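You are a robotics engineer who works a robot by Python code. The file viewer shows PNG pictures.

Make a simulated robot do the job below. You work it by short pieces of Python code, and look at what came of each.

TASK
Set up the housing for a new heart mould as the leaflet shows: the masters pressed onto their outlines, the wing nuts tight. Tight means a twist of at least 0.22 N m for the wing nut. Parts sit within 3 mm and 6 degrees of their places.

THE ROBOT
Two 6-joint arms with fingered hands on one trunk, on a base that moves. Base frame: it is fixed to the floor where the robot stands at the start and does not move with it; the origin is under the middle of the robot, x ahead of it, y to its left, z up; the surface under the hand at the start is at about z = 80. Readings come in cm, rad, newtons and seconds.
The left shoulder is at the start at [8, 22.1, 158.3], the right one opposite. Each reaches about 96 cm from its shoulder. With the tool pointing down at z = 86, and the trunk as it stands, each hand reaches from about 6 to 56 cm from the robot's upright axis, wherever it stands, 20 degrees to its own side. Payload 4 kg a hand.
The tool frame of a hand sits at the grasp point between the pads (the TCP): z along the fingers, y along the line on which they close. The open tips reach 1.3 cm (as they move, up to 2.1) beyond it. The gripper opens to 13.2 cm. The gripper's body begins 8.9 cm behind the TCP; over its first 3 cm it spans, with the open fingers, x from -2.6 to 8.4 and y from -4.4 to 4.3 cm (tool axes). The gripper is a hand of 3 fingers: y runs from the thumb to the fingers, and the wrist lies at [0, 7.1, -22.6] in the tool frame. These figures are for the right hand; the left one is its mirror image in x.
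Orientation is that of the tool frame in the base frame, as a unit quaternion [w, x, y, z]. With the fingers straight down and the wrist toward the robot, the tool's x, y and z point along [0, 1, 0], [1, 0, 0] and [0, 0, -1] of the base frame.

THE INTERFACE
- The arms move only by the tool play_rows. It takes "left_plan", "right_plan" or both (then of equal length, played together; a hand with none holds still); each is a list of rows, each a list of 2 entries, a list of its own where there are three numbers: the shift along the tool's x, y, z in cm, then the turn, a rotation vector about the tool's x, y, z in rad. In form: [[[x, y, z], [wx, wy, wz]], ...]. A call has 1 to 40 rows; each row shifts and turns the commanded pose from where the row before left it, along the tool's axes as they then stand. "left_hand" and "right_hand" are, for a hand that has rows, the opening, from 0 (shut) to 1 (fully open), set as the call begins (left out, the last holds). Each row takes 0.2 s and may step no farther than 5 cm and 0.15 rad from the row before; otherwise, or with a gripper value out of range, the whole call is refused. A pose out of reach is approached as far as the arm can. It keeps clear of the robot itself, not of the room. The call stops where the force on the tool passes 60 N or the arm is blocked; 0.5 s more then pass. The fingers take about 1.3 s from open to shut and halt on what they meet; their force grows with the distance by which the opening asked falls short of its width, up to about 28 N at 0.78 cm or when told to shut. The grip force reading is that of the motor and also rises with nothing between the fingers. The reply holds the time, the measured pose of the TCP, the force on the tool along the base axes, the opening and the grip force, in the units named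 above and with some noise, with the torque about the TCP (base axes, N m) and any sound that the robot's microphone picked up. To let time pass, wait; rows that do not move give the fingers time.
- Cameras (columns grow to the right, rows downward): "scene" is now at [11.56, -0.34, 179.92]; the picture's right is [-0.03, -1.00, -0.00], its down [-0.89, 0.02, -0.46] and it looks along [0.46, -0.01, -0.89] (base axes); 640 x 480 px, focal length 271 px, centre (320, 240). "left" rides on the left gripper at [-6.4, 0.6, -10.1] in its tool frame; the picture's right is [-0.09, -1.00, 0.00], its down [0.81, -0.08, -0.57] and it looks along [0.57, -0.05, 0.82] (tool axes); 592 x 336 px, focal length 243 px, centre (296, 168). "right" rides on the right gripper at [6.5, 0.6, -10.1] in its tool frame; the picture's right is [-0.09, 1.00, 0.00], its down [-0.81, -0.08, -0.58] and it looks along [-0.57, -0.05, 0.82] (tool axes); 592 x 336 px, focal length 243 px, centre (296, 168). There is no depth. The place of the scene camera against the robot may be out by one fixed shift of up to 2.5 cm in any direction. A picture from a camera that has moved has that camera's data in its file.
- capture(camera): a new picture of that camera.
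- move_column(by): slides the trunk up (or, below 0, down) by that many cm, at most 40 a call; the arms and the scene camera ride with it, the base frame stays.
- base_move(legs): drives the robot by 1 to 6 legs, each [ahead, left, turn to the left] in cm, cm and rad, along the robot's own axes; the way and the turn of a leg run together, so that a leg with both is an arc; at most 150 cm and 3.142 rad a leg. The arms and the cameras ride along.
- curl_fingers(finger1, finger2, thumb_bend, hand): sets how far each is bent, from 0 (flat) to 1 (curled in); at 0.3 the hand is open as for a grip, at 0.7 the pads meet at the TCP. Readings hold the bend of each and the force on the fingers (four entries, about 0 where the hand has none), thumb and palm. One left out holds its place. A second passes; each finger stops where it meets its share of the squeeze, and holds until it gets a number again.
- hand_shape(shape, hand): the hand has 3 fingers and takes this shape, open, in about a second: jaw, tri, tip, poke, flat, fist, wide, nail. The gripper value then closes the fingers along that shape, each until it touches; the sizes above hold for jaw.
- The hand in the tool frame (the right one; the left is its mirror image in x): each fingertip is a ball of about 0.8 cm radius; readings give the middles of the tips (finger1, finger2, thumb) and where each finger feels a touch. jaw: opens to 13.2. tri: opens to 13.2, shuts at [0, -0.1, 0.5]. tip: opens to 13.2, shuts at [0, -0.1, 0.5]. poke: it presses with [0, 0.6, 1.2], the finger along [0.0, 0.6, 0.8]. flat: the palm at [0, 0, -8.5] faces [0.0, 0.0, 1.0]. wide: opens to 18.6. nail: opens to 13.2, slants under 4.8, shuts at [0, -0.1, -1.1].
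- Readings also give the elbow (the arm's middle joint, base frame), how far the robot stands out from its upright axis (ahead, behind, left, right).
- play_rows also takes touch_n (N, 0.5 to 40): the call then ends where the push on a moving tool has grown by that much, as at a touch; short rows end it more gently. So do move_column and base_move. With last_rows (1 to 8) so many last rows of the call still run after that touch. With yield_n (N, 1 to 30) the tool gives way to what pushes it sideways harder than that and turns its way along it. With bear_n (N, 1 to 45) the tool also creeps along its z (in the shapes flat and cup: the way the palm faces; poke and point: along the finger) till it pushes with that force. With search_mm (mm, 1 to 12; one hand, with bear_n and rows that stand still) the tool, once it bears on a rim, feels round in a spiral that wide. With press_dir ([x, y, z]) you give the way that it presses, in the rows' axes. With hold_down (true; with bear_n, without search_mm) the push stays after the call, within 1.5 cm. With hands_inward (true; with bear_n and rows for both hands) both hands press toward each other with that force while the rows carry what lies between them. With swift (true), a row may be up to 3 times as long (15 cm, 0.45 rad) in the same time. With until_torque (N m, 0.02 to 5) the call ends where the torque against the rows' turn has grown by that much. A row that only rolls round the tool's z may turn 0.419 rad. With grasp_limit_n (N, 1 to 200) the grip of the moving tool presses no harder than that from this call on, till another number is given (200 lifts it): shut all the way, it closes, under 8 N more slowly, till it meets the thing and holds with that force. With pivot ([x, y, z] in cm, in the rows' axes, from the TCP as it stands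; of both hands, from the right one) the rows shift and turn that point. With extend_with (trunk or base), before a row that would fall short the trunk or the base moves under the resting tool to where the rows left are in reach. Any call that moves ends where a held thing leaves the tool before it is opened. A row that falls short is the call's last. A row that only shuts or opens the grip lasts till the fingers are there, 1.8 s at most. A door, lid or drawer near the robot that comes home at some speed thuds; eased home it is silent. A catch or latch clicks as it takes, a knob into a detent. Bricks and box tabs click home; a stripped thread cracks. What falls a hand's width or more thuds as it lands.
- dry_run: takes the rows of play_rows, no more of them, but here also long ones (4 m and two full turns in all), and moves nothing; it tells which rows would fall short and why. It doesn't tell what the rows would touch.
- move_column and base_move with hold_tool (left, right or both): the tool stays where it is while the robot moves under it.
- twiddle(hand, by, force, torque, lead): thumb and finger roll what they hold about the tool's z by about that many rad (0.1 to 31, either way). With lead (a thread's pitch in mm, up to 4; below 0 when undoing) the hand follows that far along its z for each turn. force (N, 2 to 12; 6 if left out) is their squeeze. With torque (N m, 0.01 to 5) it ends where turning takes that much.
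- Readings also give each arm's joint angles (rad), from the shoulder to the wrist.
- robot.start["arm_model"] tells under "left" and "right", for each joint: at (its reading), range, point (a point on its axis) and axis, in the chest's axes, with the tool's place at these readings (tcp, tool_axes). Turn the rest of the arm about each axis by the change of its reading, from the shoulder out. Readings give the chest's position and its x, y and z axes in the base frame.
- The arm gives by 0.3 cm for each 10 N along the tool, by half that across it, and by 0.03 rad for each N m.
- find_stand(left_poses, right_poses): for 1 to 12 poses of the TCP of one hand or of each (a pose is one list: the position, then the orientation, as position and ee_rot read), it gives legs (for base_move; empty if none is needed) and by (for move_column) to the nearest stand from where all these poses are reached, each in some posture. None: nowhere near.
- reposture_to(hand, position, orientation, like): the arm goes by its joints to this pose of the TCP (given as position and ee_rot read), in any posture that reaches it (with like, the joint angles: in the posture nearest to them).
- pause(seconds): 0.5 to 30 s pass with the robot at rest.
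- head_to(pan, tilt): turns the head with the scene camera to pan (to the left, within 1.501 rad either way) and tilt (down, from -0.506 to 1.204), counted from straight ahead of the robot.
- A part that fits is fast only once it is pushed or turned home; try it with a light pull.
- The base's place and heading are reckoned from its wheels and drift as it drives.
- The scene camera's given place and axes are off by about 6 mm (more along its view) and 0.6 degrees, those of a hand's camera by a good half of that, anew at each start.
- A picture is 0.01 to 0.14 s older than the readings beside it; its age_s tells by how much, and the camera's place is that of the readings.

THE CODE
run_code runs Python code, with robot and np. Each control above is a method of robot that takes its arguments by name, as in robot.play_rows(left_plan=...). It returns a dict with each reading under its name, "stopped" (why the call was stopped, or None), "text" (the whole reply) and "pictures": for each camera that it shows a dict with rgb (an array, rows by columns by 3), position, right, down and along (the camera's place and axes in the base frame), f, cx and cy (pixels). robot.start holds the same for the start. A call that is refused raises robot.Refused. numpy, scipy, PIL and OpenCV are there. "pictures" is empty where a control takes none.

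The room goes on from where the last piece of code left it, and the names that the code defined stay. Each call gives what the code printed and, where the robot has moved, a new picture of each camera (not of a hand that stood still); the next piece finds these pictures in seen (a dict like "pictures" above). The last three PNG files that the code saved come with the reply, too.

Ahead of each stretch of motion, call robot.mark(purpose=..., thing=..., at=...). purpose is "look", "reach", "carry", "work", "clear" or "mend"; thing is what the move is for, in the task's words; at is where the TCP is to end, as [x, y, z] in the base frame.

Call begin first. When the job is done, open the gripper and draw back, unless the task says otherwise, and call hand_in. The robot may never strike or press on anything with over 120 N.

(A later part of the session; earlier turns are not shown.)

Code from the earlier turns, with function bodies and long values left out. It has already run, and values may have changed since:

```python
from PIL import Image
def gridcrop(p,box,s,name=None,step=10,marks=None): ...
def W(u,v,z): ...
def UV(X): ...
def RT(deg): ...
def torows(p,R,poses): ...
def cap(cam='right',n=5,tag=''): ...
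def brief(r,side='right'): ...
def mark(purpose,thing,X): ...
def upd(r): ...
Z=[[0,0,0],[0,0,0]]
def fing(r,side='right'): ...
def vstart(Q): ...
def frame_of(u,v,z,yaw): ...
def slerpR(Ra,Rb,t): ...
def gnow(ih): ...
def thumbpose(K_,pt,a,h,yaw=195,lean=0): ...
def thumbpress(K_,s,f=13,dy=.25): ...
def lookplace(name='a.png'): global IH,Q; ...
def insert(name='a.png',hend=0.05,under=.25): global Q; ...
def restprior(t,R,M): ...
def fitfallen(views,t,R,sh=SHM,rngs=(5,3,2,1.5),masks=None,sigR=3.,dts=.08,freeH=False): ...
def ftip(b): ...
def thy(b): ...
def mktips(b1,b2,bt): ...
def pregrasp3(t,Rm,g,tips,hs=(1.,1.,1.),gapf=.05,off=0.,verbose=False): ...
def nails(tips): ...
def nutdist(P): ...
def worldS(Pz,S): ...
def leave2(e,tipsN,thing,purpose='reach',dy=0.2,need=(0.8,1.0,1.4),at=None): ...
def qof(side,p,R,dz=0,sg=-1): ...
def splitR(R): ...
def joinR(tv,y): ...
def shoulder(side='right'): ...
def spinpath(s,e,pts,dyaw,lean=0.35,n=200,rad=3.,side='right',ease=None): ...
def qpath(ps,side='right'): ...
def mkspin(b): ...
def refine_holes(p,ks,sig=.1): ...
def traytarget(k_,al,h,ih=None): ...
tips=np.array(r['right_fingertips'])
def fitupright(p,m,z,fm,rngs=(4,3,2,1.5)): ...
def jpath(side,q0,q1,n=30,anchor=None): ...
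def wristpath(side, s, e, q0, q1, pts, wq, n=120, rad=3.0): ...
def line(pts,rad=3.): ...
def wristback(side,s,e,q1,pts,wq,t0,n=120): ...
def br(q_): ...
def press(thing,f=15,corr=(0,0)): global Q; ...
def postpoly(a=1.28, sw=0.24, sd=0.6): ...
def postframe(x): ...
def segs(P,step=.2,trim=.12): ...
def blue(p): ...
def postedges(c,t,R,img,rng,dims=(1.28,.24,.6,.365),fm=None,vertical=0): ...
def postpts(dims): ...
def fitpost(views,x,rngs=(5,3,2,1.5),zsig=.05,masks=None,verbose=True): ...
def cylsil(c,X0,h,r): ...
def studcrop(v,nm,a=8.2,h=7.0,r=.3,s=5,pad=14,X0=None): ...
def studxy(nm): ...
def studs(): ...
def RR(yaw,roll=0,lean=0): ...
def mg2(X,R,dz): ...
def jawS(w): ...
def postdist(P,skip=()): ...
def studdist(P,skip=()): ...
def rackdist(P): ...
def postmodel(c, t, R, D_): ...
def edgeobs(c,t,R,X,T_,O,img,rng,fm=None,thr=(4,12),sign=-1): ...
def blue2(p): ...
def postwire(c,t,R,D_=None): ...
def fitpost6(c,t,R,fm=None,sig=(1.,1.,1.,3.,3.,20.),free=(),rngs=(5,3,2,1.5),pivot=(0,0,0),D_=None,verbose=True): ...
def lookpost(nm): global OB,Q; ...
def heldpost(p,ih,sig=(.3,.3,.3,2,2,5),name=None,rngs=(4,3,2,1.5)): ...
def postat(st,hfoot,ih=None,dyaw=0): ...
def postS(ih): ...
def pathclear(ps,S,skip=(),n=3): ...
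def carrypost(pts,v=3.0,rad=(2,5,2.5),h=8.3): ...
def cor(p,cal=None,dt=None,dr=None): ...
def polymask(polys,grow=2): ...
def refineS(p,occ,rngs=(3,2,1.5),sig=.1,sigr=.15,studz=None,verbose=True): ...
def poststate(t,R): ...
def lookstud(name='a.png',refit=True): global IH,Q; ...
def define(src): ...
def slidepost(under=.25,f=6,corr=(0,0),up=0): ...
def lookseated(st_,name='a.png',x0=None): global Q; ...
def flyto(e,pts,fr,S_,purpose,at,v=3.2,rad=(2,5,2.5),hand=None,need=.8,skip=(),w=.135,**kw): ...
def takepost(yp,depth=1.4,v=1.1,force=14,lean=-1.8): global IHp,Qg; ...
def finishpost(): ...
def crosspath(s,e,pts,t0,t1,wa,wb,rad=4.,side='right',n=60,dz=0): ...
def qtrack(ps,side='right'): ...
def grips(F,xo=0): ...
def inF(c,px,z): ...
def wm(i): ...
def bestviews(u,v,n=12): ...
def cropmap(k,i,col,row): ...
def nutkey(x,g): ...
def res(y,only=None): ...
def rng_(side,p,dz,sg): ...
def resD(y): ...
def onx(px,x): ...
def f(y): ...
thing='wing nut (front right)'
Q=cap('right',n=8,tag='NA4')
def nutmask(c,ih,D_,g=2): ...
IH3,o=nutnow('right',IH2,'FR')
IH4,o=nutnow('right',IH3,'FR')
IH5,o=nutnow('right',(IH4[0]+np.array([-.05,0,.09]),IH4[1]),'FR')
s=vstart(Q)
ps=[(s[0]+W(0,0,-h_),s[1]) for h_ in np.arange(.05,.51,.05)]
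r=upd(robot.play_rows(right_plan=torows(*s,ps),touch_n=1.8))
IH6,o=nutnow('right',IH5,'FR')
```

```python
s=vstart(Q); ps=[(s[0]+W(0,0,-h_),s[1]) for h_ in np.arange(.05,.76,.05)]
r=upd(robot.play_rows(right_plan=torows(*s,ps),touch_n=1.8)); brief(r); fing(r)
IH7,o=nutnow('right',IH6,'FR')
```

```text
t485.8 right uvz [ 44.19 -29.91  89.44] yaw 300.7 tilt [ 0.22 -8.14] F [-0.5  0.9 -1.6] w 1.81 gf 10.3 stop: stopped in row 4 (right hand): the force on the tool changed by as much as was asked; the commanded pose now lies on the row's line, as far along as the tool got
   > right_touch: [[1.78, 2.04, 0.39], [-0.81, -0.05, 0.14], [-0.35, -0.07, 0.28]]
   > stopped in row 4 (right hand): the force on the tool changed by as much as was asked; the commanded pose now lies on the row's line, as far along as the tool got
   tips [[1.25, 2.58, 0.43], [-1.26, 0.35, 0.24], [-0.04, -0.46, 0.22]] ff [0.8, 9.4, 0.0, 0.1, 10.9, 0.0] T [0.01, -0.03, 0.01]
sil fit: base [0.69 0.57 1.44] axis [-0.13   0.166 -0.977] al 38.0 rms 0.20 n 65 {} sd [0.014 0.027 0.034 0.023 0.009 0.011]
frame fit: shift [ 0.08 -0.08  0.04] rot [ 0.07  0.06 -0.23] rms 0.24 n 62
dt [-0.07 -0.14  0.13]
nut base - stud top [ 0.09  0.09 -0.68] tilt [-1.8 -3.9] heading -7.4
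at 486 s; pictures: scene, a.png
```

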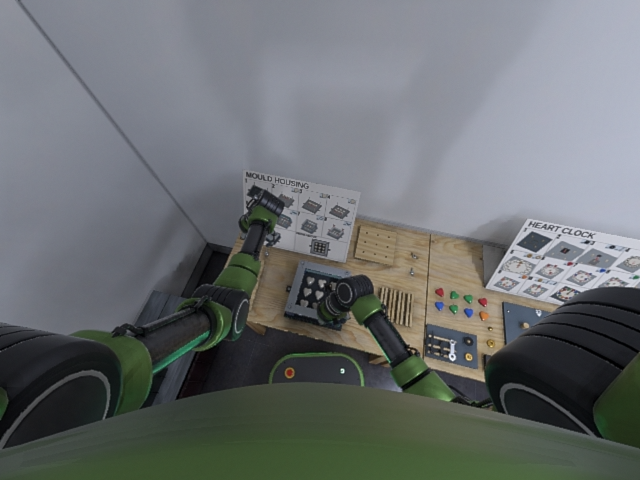

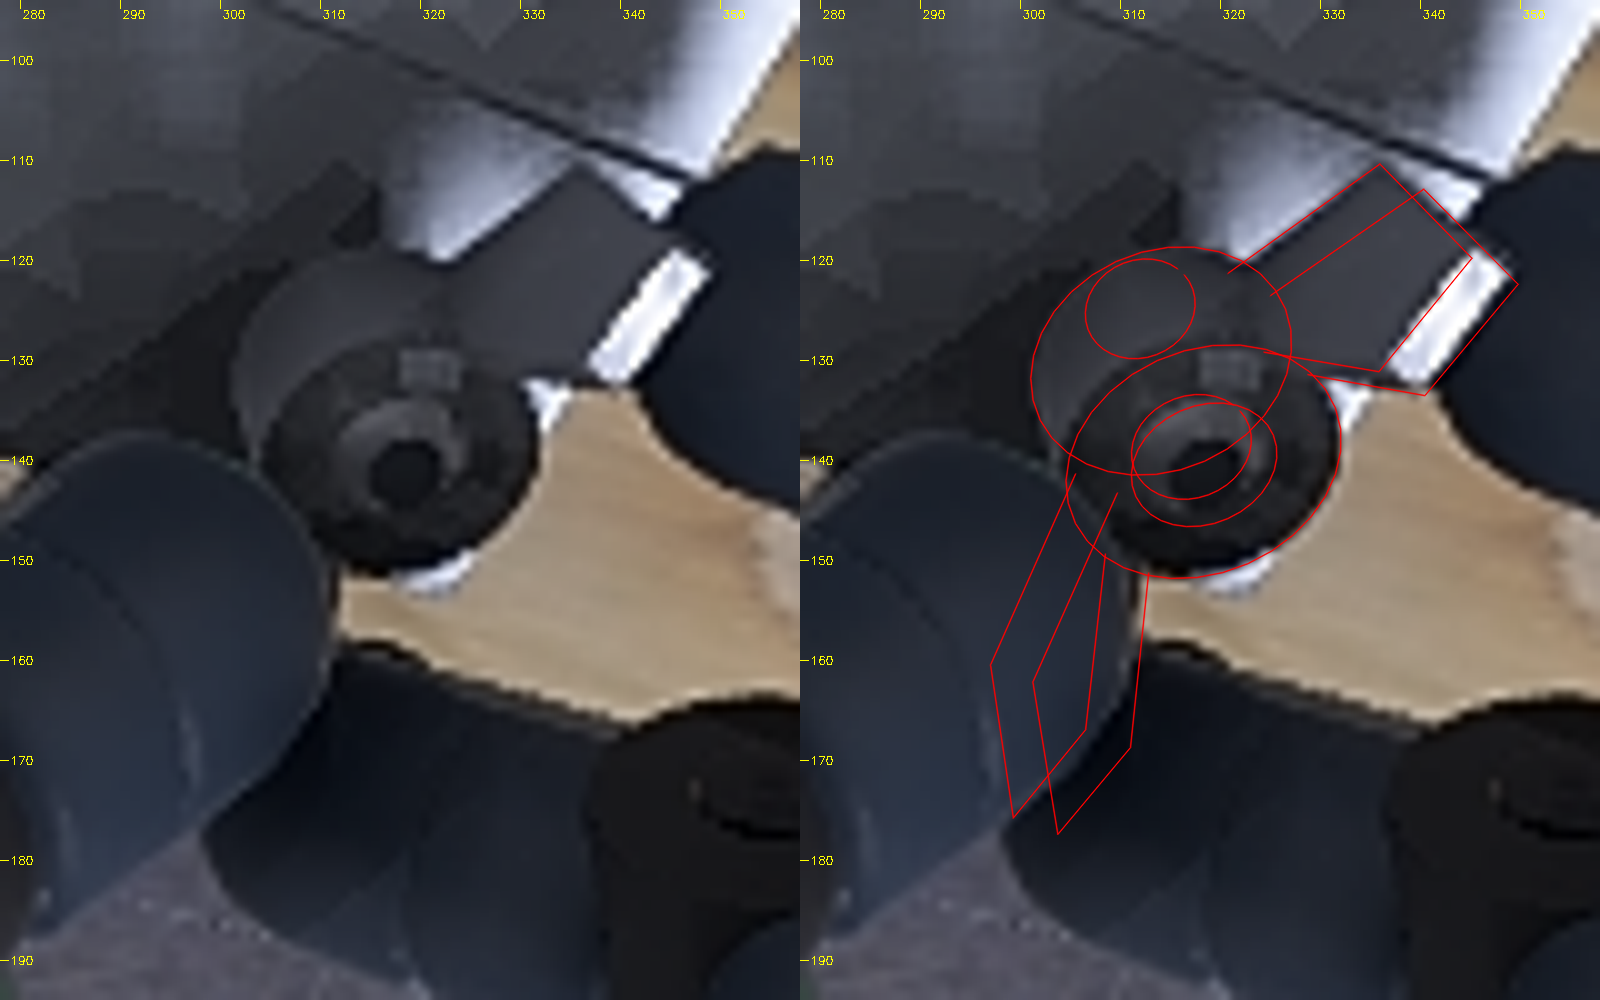

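```python
s=vstart(Q); pd=[float(x) for x in s[1].T@np.array([0,0,-1.])]
r=upd(robot.play_rows(right_plan=[Z]*7,bear_n=2.5,press_dir=pd)); brief(r); fing(r)
IH8,o=nutnow('right',IH7,'FR')
```

```text
t487.4 right uvz [ 44.15 -29.8   89.4 ] yaw 300.7 tilt [ 0.15 -8.13] F [-0.7  0.3  2.6] w 1.81 gf 11.4 stop: None
   > left_mean force: [0.1, -0.15, 0.41]
   > right_mean force: [-0.09, 0.13, 2.2]
   > right_touch: [[1.63, 2.11, 0.35], [-0.76, 0.1, 0.26], [-0.46, -0.01, 0.18]]
   tips [[1.25, 2.58, 0.43], [-1.26, 0.35, 0.24], [-0.04, -0.46, 0.22]] ff [1.0, 10.1, 0.0, 0.0, 11.0, 0.0] T [0.03, -0.02, 0.01]
sil fit: base [0.68 0.63 1.4 ] axis [-0.133  0.142 -0.981] al 37.8 rms 0.18 n 63 {} sd [0.014 0.027 0.034 0.022 0.008 0.011]
frame fit: shift [-0.01  0.08  0.04] rot [ 0.07  0.08 -0.29] rms 0.25 n 62
dt [-0.05 -0.21  0.1 ]
nut base - stud top [ 0.1   0.07 -0.71] tilt [-2.6 -2.8] heading -7.1
at 487 s; pictures: scene, a.png
```

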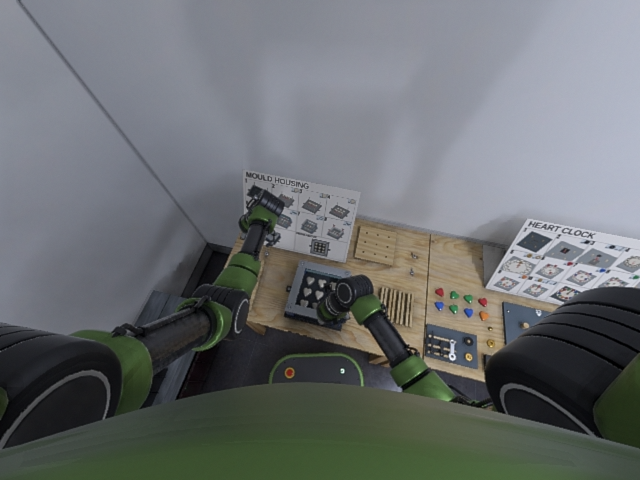

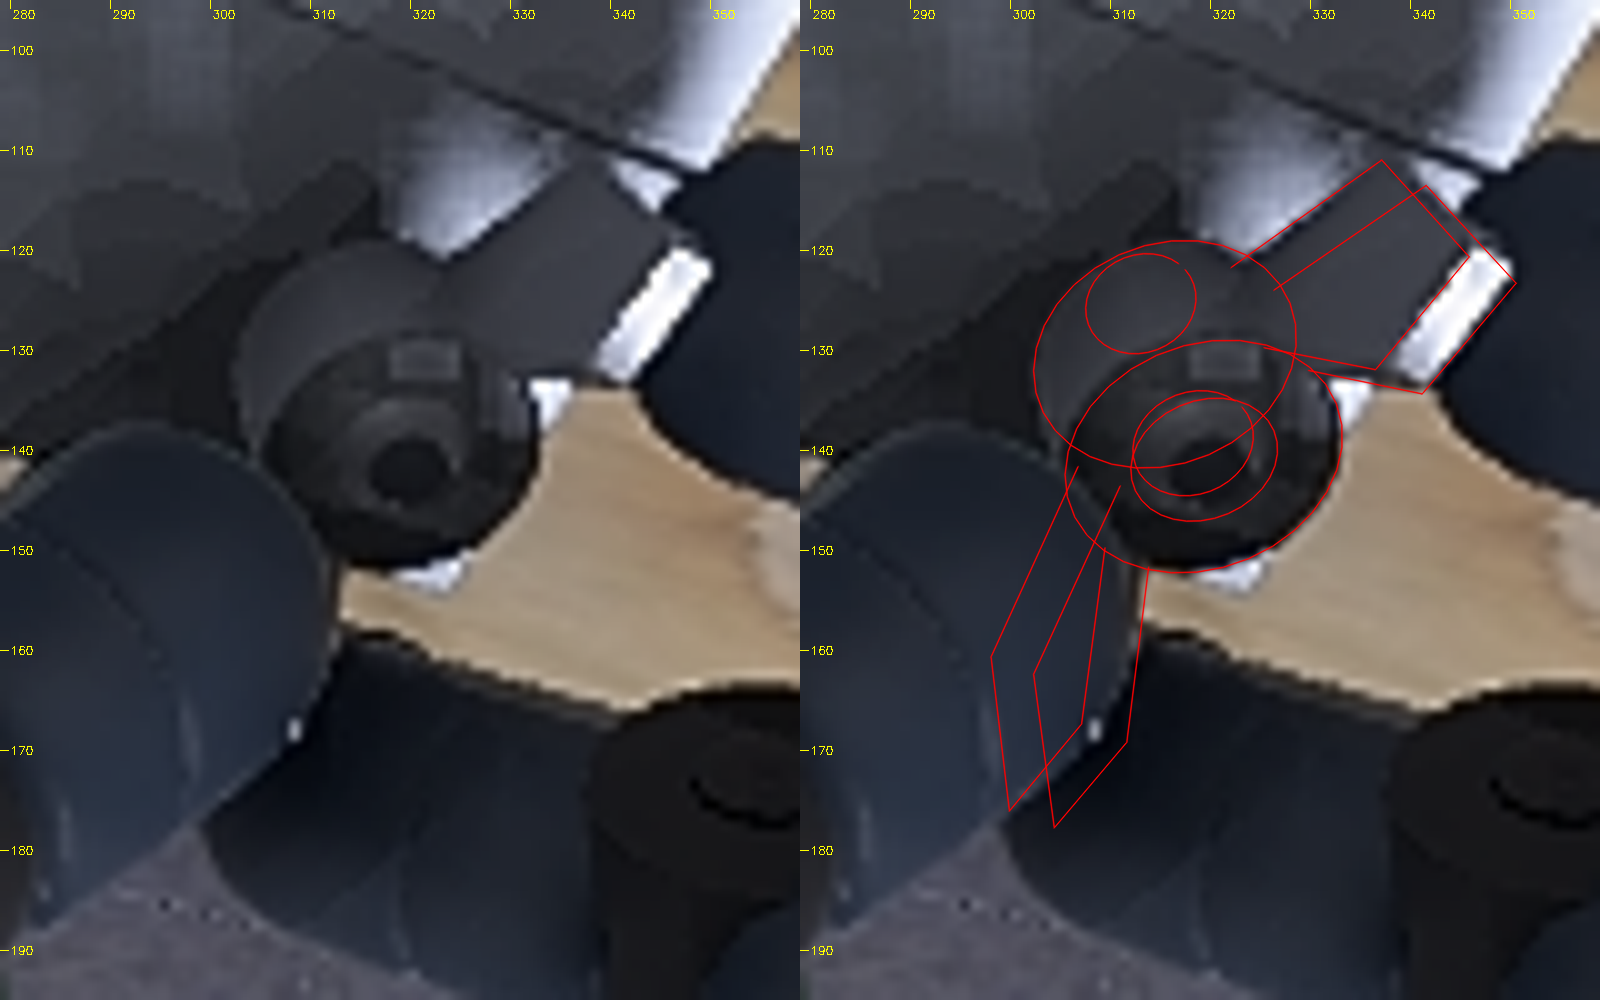

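```python
s=vstart(Q); pd=[float(x) for x in s[1].T@np.array([0,0,-1.])]
ps=turnposes(s,studtop('FR'),-48,0,7); rows=torows(*s,ps); print(robot.dry_run(right_plan=rows)['text']); print(qtrack(ps).round(2)[-3:])
```

```text
every row is in reach
right fingertips at the last pose, as now bent (base frame): [[51.7, -20.0, 89.0], [49.4, -17.6, 89.2], [50.7, -16.8, 89.0]]
[[-0.47 -0.38  0.    1.83  0.48 -1.09  2.28  0.73]
 [-0.48 -0.39  0.    1.84  0.43 -1.03  2.41  0.59]
 [-0.49 -0.4   0.    1.84  0.37 -0.98  2.55  0.45]]
at 487 s; pictures: scene
```

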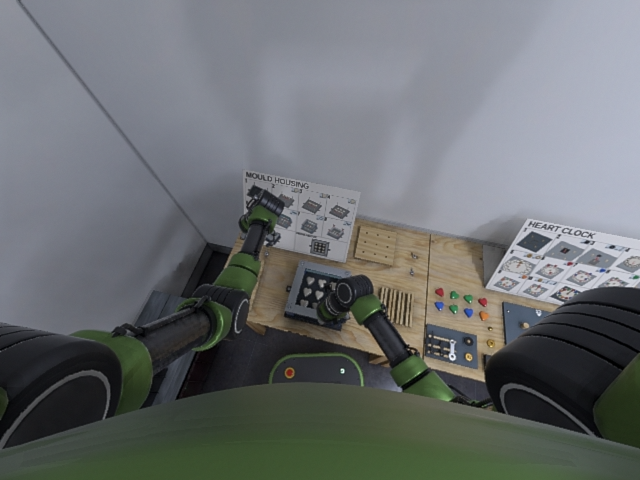

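```python
r=upd(robot.play_rows(right_plan=rows,bear_n=2.5,press_dir=pd)); brief(r); fing(r)
IH9,o=nutnow('right',IH8,'FR')
```

```text
t489.3 right uvz [ 44.73 -29.46  89.36] yaw 252.6 tilt [-5.97 -5.31] F [ 1.3 -0.   1.6] w 1.67 gf 10.4 stop: None
   > right_touch: [-, [-0.98, 0.14, 0.18], [-0.36, 0.11, 0.27]]
   tips [[1.17, 2.5, 0.48], [-1.35, 0.44, 0.29], [0.0, -0.41, 0.1]] ff [0.0, 9.8, 0.1, 0.0, 10.3, 0.1] T [-0.01, 0.0, 0.03]
sil fit: base [0.77 0.64 1.36] axis [-0.151  0.162 -0.975] al 32.0 rms 0.23 n 61 {} sd [0.015 0.026 0.035 0.022 0.009 0.011]
frame fit: shift [ 0.03 -0.07  0.12] rot [ 0.03 -0.04 -0.44] rms 0.30 n 93
dt [-0.08 -0.14 -0.02]
nut base - stud top [ 0.13 -0.08 -0.84] tilt [-5.1 -1. ] heading -49.4
at 489 s; pictures: scene, right, a.png
```

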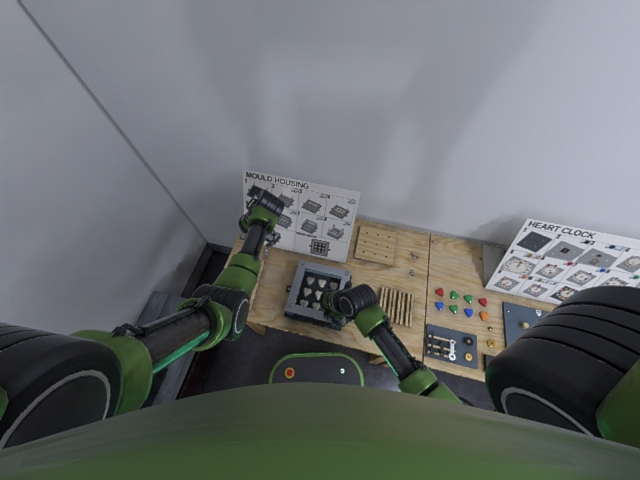

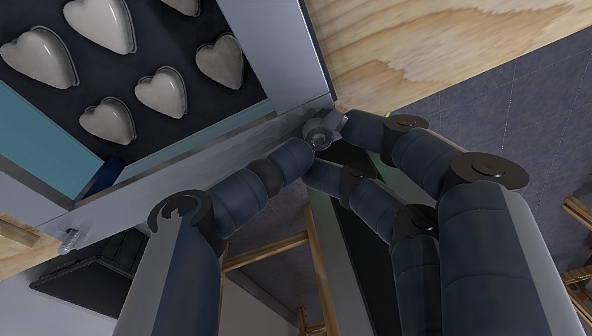

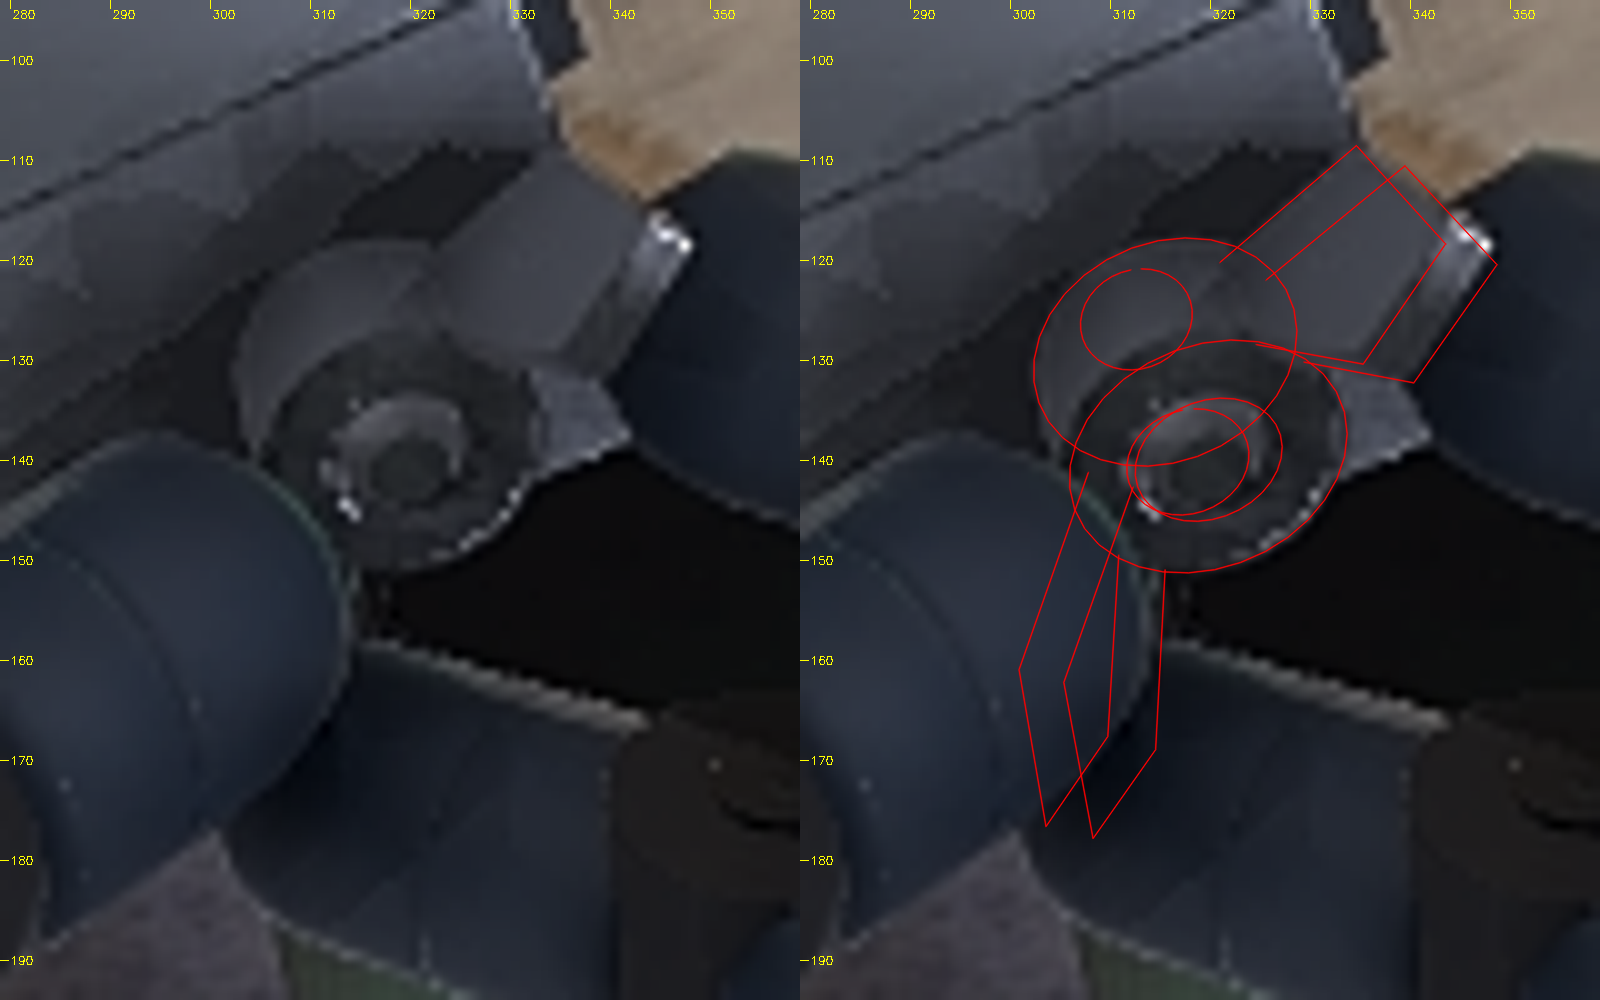

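```python
define('''
def thumbpose(k,R,th,ang,rho,z):
    a=np.radians(ang); c_=UV(studtop(k)); return W(c_[0]+rho*np.cos(a),c_[1]+rho*np.sin(a),z)-R@np.asarray(th),R
def thumbstate(side,k):
    c_=cor(Q); X=c_['t']+c_['R']@tips(side)[2]; d_=UV(X-studtop(k)); return np.degrees(np.arctan2(d_[1],d_[0])),np.hypot(*d_[:2]),X[2]
def onstud(side,k,hd,zb,name='a.png',dz=.15):
    global Q
    dt=Q.get('dt',0) if Q['cam']==side else 0; Q=cap(side,n=8,tag='T%d'%len(VIEWS)); Q['dt']=dt; c0=cor(Q); x_=UV(studtop(k)); o=frame_of(x_[0],x_[1],zb,np.radians(hd))
    cw=housedt(Q,inhand(c0,o),side,k); o=fitnut(cw,*o,fm=ownmask(side,1),sig=(.03,.03,dz,.1,.1,8),rngs=(3,2.5,2,1.5)); hd=np.degrees(np.arctan2(o[1][1,0],o[1][0,0])-PHI)
    nutpic(Q,cw,o,name,h=40,extra=[proj(cw,studpts(studtop(k))[:36])]); print('nut z %.2f heading %.1f'%(o[0][2],hd),'thumb ang,rho,z',np.round(thumbstate(side,k),2)); return hd,o[0][2]
''')
s=vstart(Q); Rc=RT(252.6); TH=np.array([0,-4.12,.47]); k='FR'
ps=[(s[0]+[0,0,.05],s[1])]
for t,a,rho in ((.25,80,4.3),(.55,72,3.5),(.85,58,2.6),(1,38,2.0)): ps.append(thumbpose(k,slerpR(s[1],Rc,t),TH,a,rho,89.35))
angs=15-22.5*np.arange(0,31)
ps+=[thumbpose(k,Rc,TH,a,1.8,89.3-.1*max(0,-17-a)/360) for a in angs]
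rows=torows(*s,ps); print(len(rows),robot.dry_run(right_plan=rows)['text'])
mark('work',thing,ps[-1][0])
r=upd(robot.play_rows(right_plan=rows,right_hand=.49,touch_n=6,grasp_limit_n=200)); brief(r); fing(r)
print(angs[-1],angs[-1]-32)
hd,zb=onstud('right',k,angs[-1]-31,87.75)
```

```text
36 every row is in reach
right fingertips at the last pose, as now bent (base frame): [[52.5, -23.0, 88.9], [50.2, -20.9, 89.1], [51.5, -20.0, 89.3]]
t499.3 right uvz [ 43.67 -35.94  89.6 ] yaw 252.5 tilt [-0.05 -0.37] F [-0.3  0.7 -0.4] w 6.26 gf 0.1 stop: stopped in row 29 (right hand): the force on the tool changed by as much as was asked; the commanded pose now lies on the row's line, as far along as the tool got
   > stopped in row 29 (right hand): the force on the tool changed by as much as was asked; the commanded pose now lies on the row's line, as far along as the tool got
   tips [[1.17, 4.13, 0.57], [-1.21, 3.96, 0.5], [0.02, -4.02, 0.45]] ff [0.0, 0.1, 0.0, 0.0, 0.0, 0.0] T [0.01, 0.0, 0.02]
-660.0 -692.0
frame fit: shift [-0.02  0.16 -0.12] rot [ 0.09 -0.02 -0.39] rms 0.29 n 106
dt [-0.1  -0.29  0.08]
nut fit: shift [-0.04 -0.   -0.14] rot [-0.  -0.   2.9] rms 0.51 n 38
nut z 87.61 heading 31.9 thumb ang,rho,z [-93.36   1.93  89.21]
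at 499 s; pictures: scene, right, a.png
```

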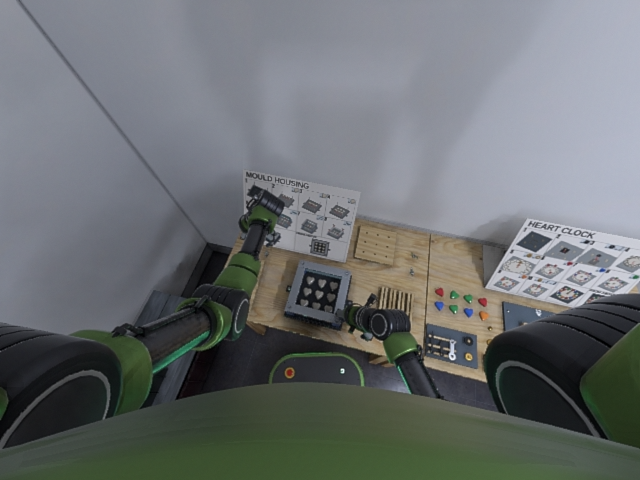

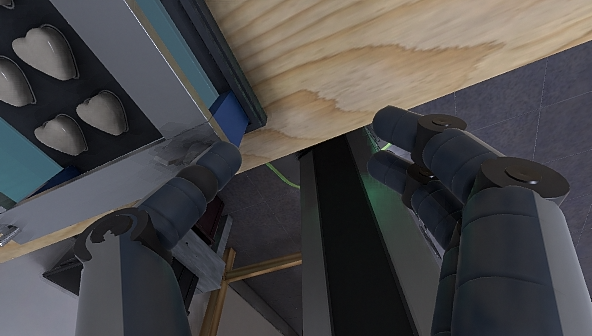

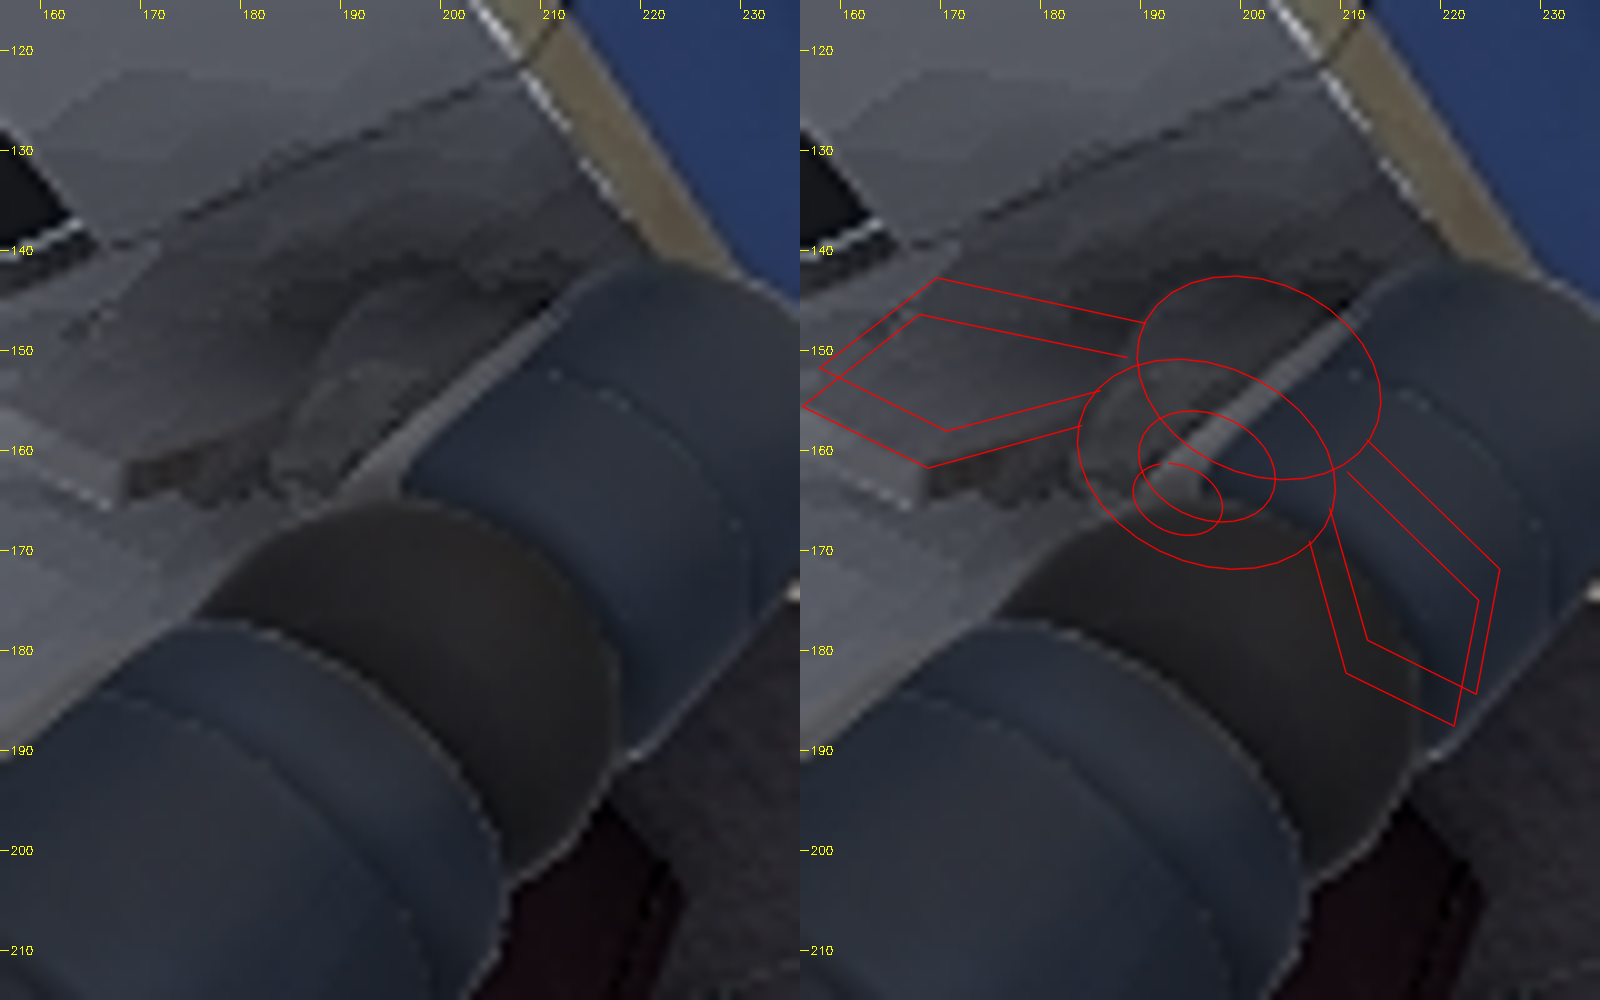

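```python
Q0=Q; Q=cap('right',n=16,tag='Tq'); Q['dt']=Q0['dt']; cw=cor(Q); x_=UV(studtop(k))
E_=dict(Q); E_['rgb']=np.clip((Q['rgb'].astype(float)-35)*3,0,255).astype(np.uint8)
bx=(145,125,225,185)
ims=[gridcrop(E_,bx,9,None)]+[gridcrop(E_,bx,9,None,marks=nutwire(cw,*frame_of(x_[0],x_[1],z_,np.radians(h_)))) for z_,h_ in ((87.4,41),(87.6,41),(87.8,41))]
Image.fromarray(np.vstack([np.hstack(ims[:2]),np.hstack(ims[2:])])).save('a.png')
print(r['text'])
```

```text
t: 499.3
left_position: [61.34, 18.9, 90.98]
left_ee_rot: [0.013, 0.968, 0.251, 0.001]
left_contact_force: [0.3, 0.7, 0.4]
left_wrist_torque: [0.01, 0.02, -0.01]
left_width: 3.61
left_finger_force: 0.1
left_shape: jaw
left_bend: [0.59, 0.59, 0.59]
left_finger forces: [0.0, 0.1, 0.1, 0.0, 0.0, 0.1]
left_fingertips: [[-1.2, 2.6, 0.43], [1.17, 2.61, 0.42], [-0.07, -2.58, 0.48]]
left_joint angles: [-0.204, 0.325, 0.0, 1.1, -0.66, -1.56, -1.349]
left_elbow: [32.85, 2.06, 122.45]
right_position: [51.28, -23.79, 89.59]
right_ee_rot: [0.003, 1.0, -0.025, 0.001]
right_contact_force: [-0.5, 0.6, -0.4]
right_wrist_torque: [0.01, 0.0, 0.02]
right_width: 6.26
right_finger_force: 0.1
right_shape: jaw
right_bend: [0.5, 0.51, 0.51]
right_finger forces: [0.0, 0.1, 0.0, 0.0, 0.0, 0.0]
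right_fingertips: [[1.17, 4.13, 0.57], [-1.21, 3.96, 0.5], [0.02, -4.02, 0.45]]
right_joint angles: [-0.26, -0.611, 0.0, 1.944, 0.583, -0.862, 2.147]
right_elbow: [28.21, -54.15, 124.17]
right joints allow a turn about the tool's z of: [0.349, -1.745]
trunk travel left (down, up): [-82.1, 1.9]
robot x, y, heading: [23.22, -26.03, 0.538]
stands out: [60.8, 29.0, 30.6, 33.0]
chest position: [23.09, -25.98, 156.77]
chest axes: [[0.8561, 0.5168, -0.001], [-0.5168, 0.8561, 0.0], [0.0008, 0.0005, 1.0]]
head pan, tilt: [-0.026, 1.086]
stopped in row 29 (right hand): the force on the tool changed by as much as was asked; the commanded pose now lies on the row's line, as far along as the tool got
at 499 s; pictures: a.png
```

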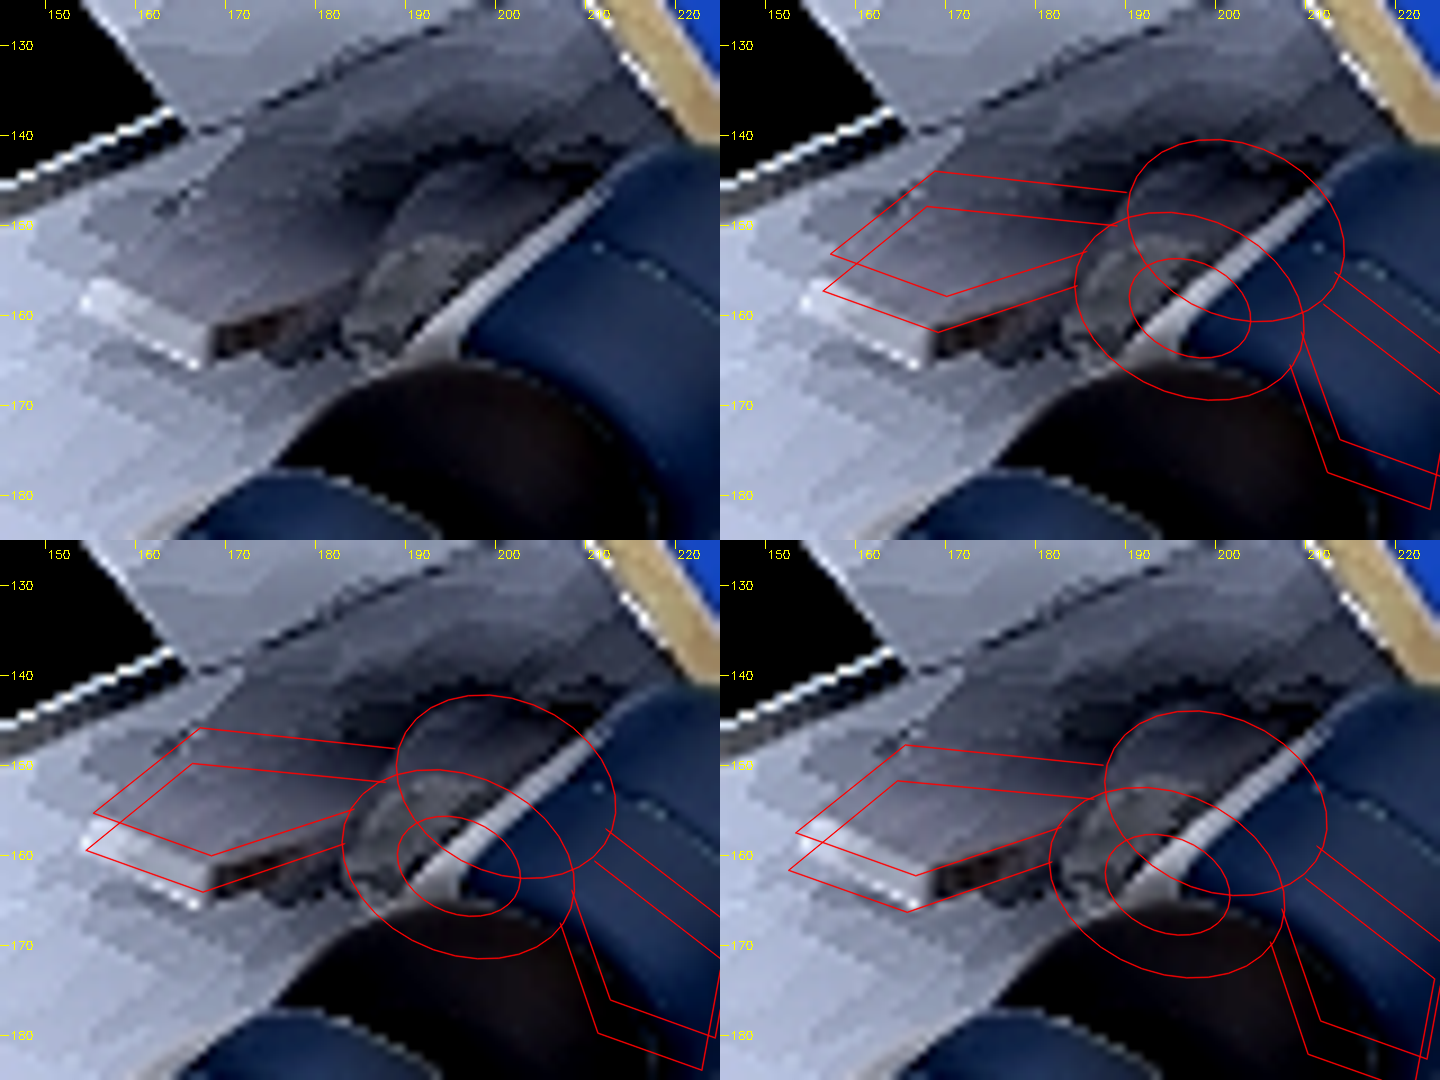

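```python
s=vstart(Q); a0,rho0,z0=thumbstate('right',k); TH=tips('right')[2]
angs=np.r_[a0-6,a0-12-4*np.arange(0,14)]
ps=[thumbpose(k,Rc,TH,a,1.8,89.05) for a in angs]
r=upd(robot.play_rows(right_plan=torows(*s,ps),touch_n=6)); brief(r); fing(r)
hd,zb=onstud('right',k,35,87.65); print(angs.round(0))
```

```text
t502.6 right uvz [ 42.28 -34.94  89.33] yaw 252.6 tilt [-0.04  0.16] F [-0.2 -4.2  1.7] w 6.42 gf 0.1 stop: None
   > right_touch: [-, -, [0.08, -5.23, -0.08]]
   tips [[1.17, 4.13, 0.57], [-1.21, 3.96, 0.5], [-0.03, -4.17, 0.42]] ff [0.1, 0.1, 0.1, 0.1, 3.5, 0.0] T [0.05, 0.0, -0.06]
frame fit: shift [-0.03 -0.02 -0.08] rot [ 0.12  0.03 -0.46] rms 0.31 n 76
dt [-0.1  -0.25  0.16]
nut fit: shift [-0.03 -0.01 -0.  ] rot [-0.   0.  -0.8] rms 0.69 n 54
nut z 87.65 heading 34.2 thumb ang,rho,z [-154.86    1.68   89.08]
[ -99. -105. -109. -113. -117. -121. -125. -129. -133. -137. -141. -145.
 -149. -153. -157.]
at 503 s; pictures: scene, right, a.png
```

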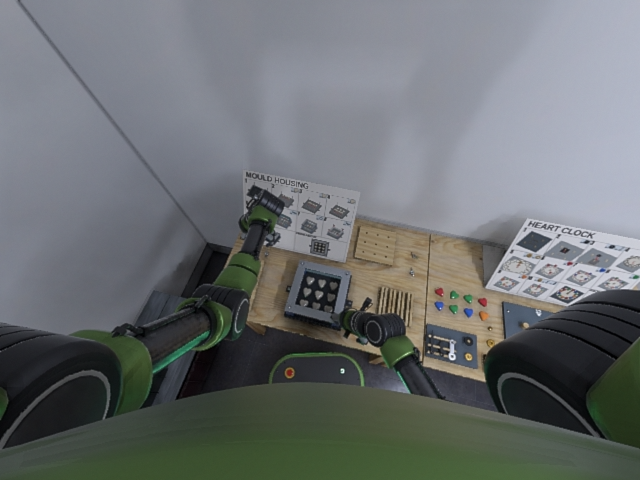

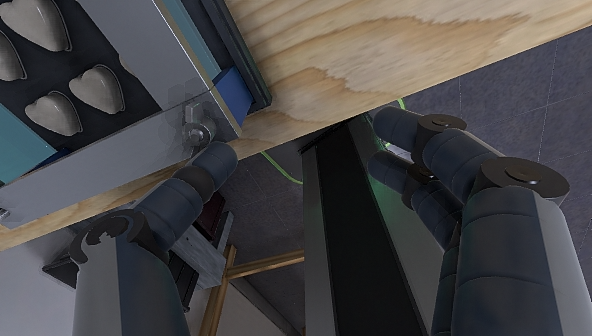

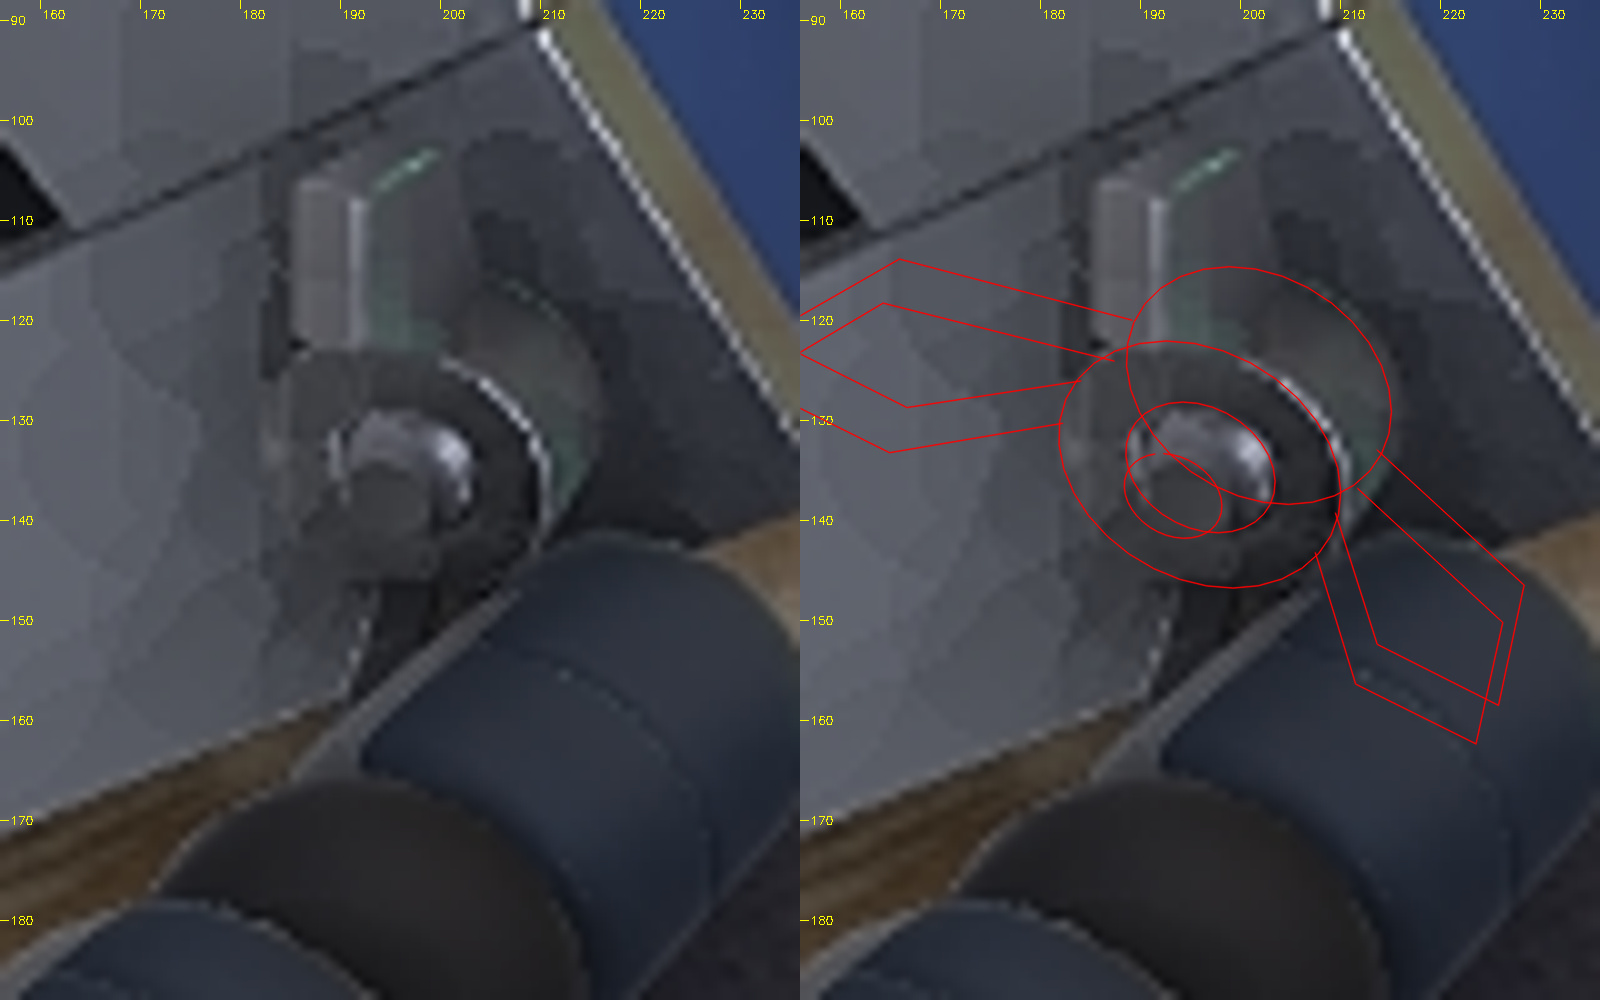

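```python
s=vstart(Q); a0,rho0,z0=thumbstate('right',k); TH=np.array([0,-4.05,.45])
angs=a0-9*np.arange(1,41)
ps=[thumbpose(k,Rc,TH,a,1.8,89.0-.13*(a0-a)/360) for a in angs]
r=upd(robot.play_rows(right_plan=torows(*s,ps),touch_n=11)); brief(r); fing(r)
define('''
def onstud(side,k,zb,name='a.png',dz=.15,hd=None):
    global Q
    dt=Q.get('dt',0) if Q['cam']==side else 0; Q=cap(side,n=10,tag='T%d'%len(VIEWS)); Q['dt']=dt; c0=cor(Q); x_=UV(studtop(k))
    if hd is None: hd=thumbstate(side,k)[0]-35
    cw=housedt(Q,inhand(c0,frame_of(x_[0],x_[1],zb,np.radians(hd))),side,k); o=frame_of(x_[0],x_[1],zb,np.radians(hd))
    o=fitnut(cw,*o,fm=ownmask(side,1),sig=(.03,.03,dz,.1,.1,8),rngs=(3,2.5,2,1.5)); hd=np.degrees(np.arctan2(o[1][1,0],o[1][0,0])-PHI)
    nutpic(Q,cw,o,name,h=40,extra=[proj(cw,studpts(studtop(k))[:36])]); print('nut z %.2f heading %.1f'%(o[0][2],hd),'thumb ang,rho,z',np.round(thumbstate(side,k),2)); return hd,o[0][2]
''')
hd,zb=onstud('right',k,87.5)
```

```text
t510.2 right uvz [ 44.33 -35.73  89.32] yaw 252.1 tilt [ 0.55 -0.22] F [ 2.3 -0.6  1.9] w 6.4 gf 0.1 stop: stopped in row 34 (right hand): the force on the tool changed by as much as was asked; the commanded pose now lies on the row's line, as far along as the tool got
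   > right_touch: [-, -, [-0.59, -4.8, 0.78]]
   > stopped in row 34 (right hand): the force on the tool changed by as much as was asked; the commanded pose now lies on the row's line, as far along as the tool got
   tips [[1.17, 4.13, 0.57], [-1.21, 3.96, 0.5], [-0.03, -4.17, 0.42]] ff [0.2, 0.0, 0.0, 0.1, 2.7, 0.0] T [0.05, -0.02, -0.15]
frame fit: shift [-0.06  0.01 -0.  ] rot [ 0.12  0.02 -0.39] rms 0.30 n 107
dt [-0.07 -0.25  0.15]
nut fit: shift [ 0.02 -0.   -0.17] rot [-0.   0.  -3.1] rms 0.18 n 4
nut z 87.33 heading -107.6 thumb ang,rho,z [-68.76   1.64  89.04]
at 510 s; pictures: scene, right, a.png
```

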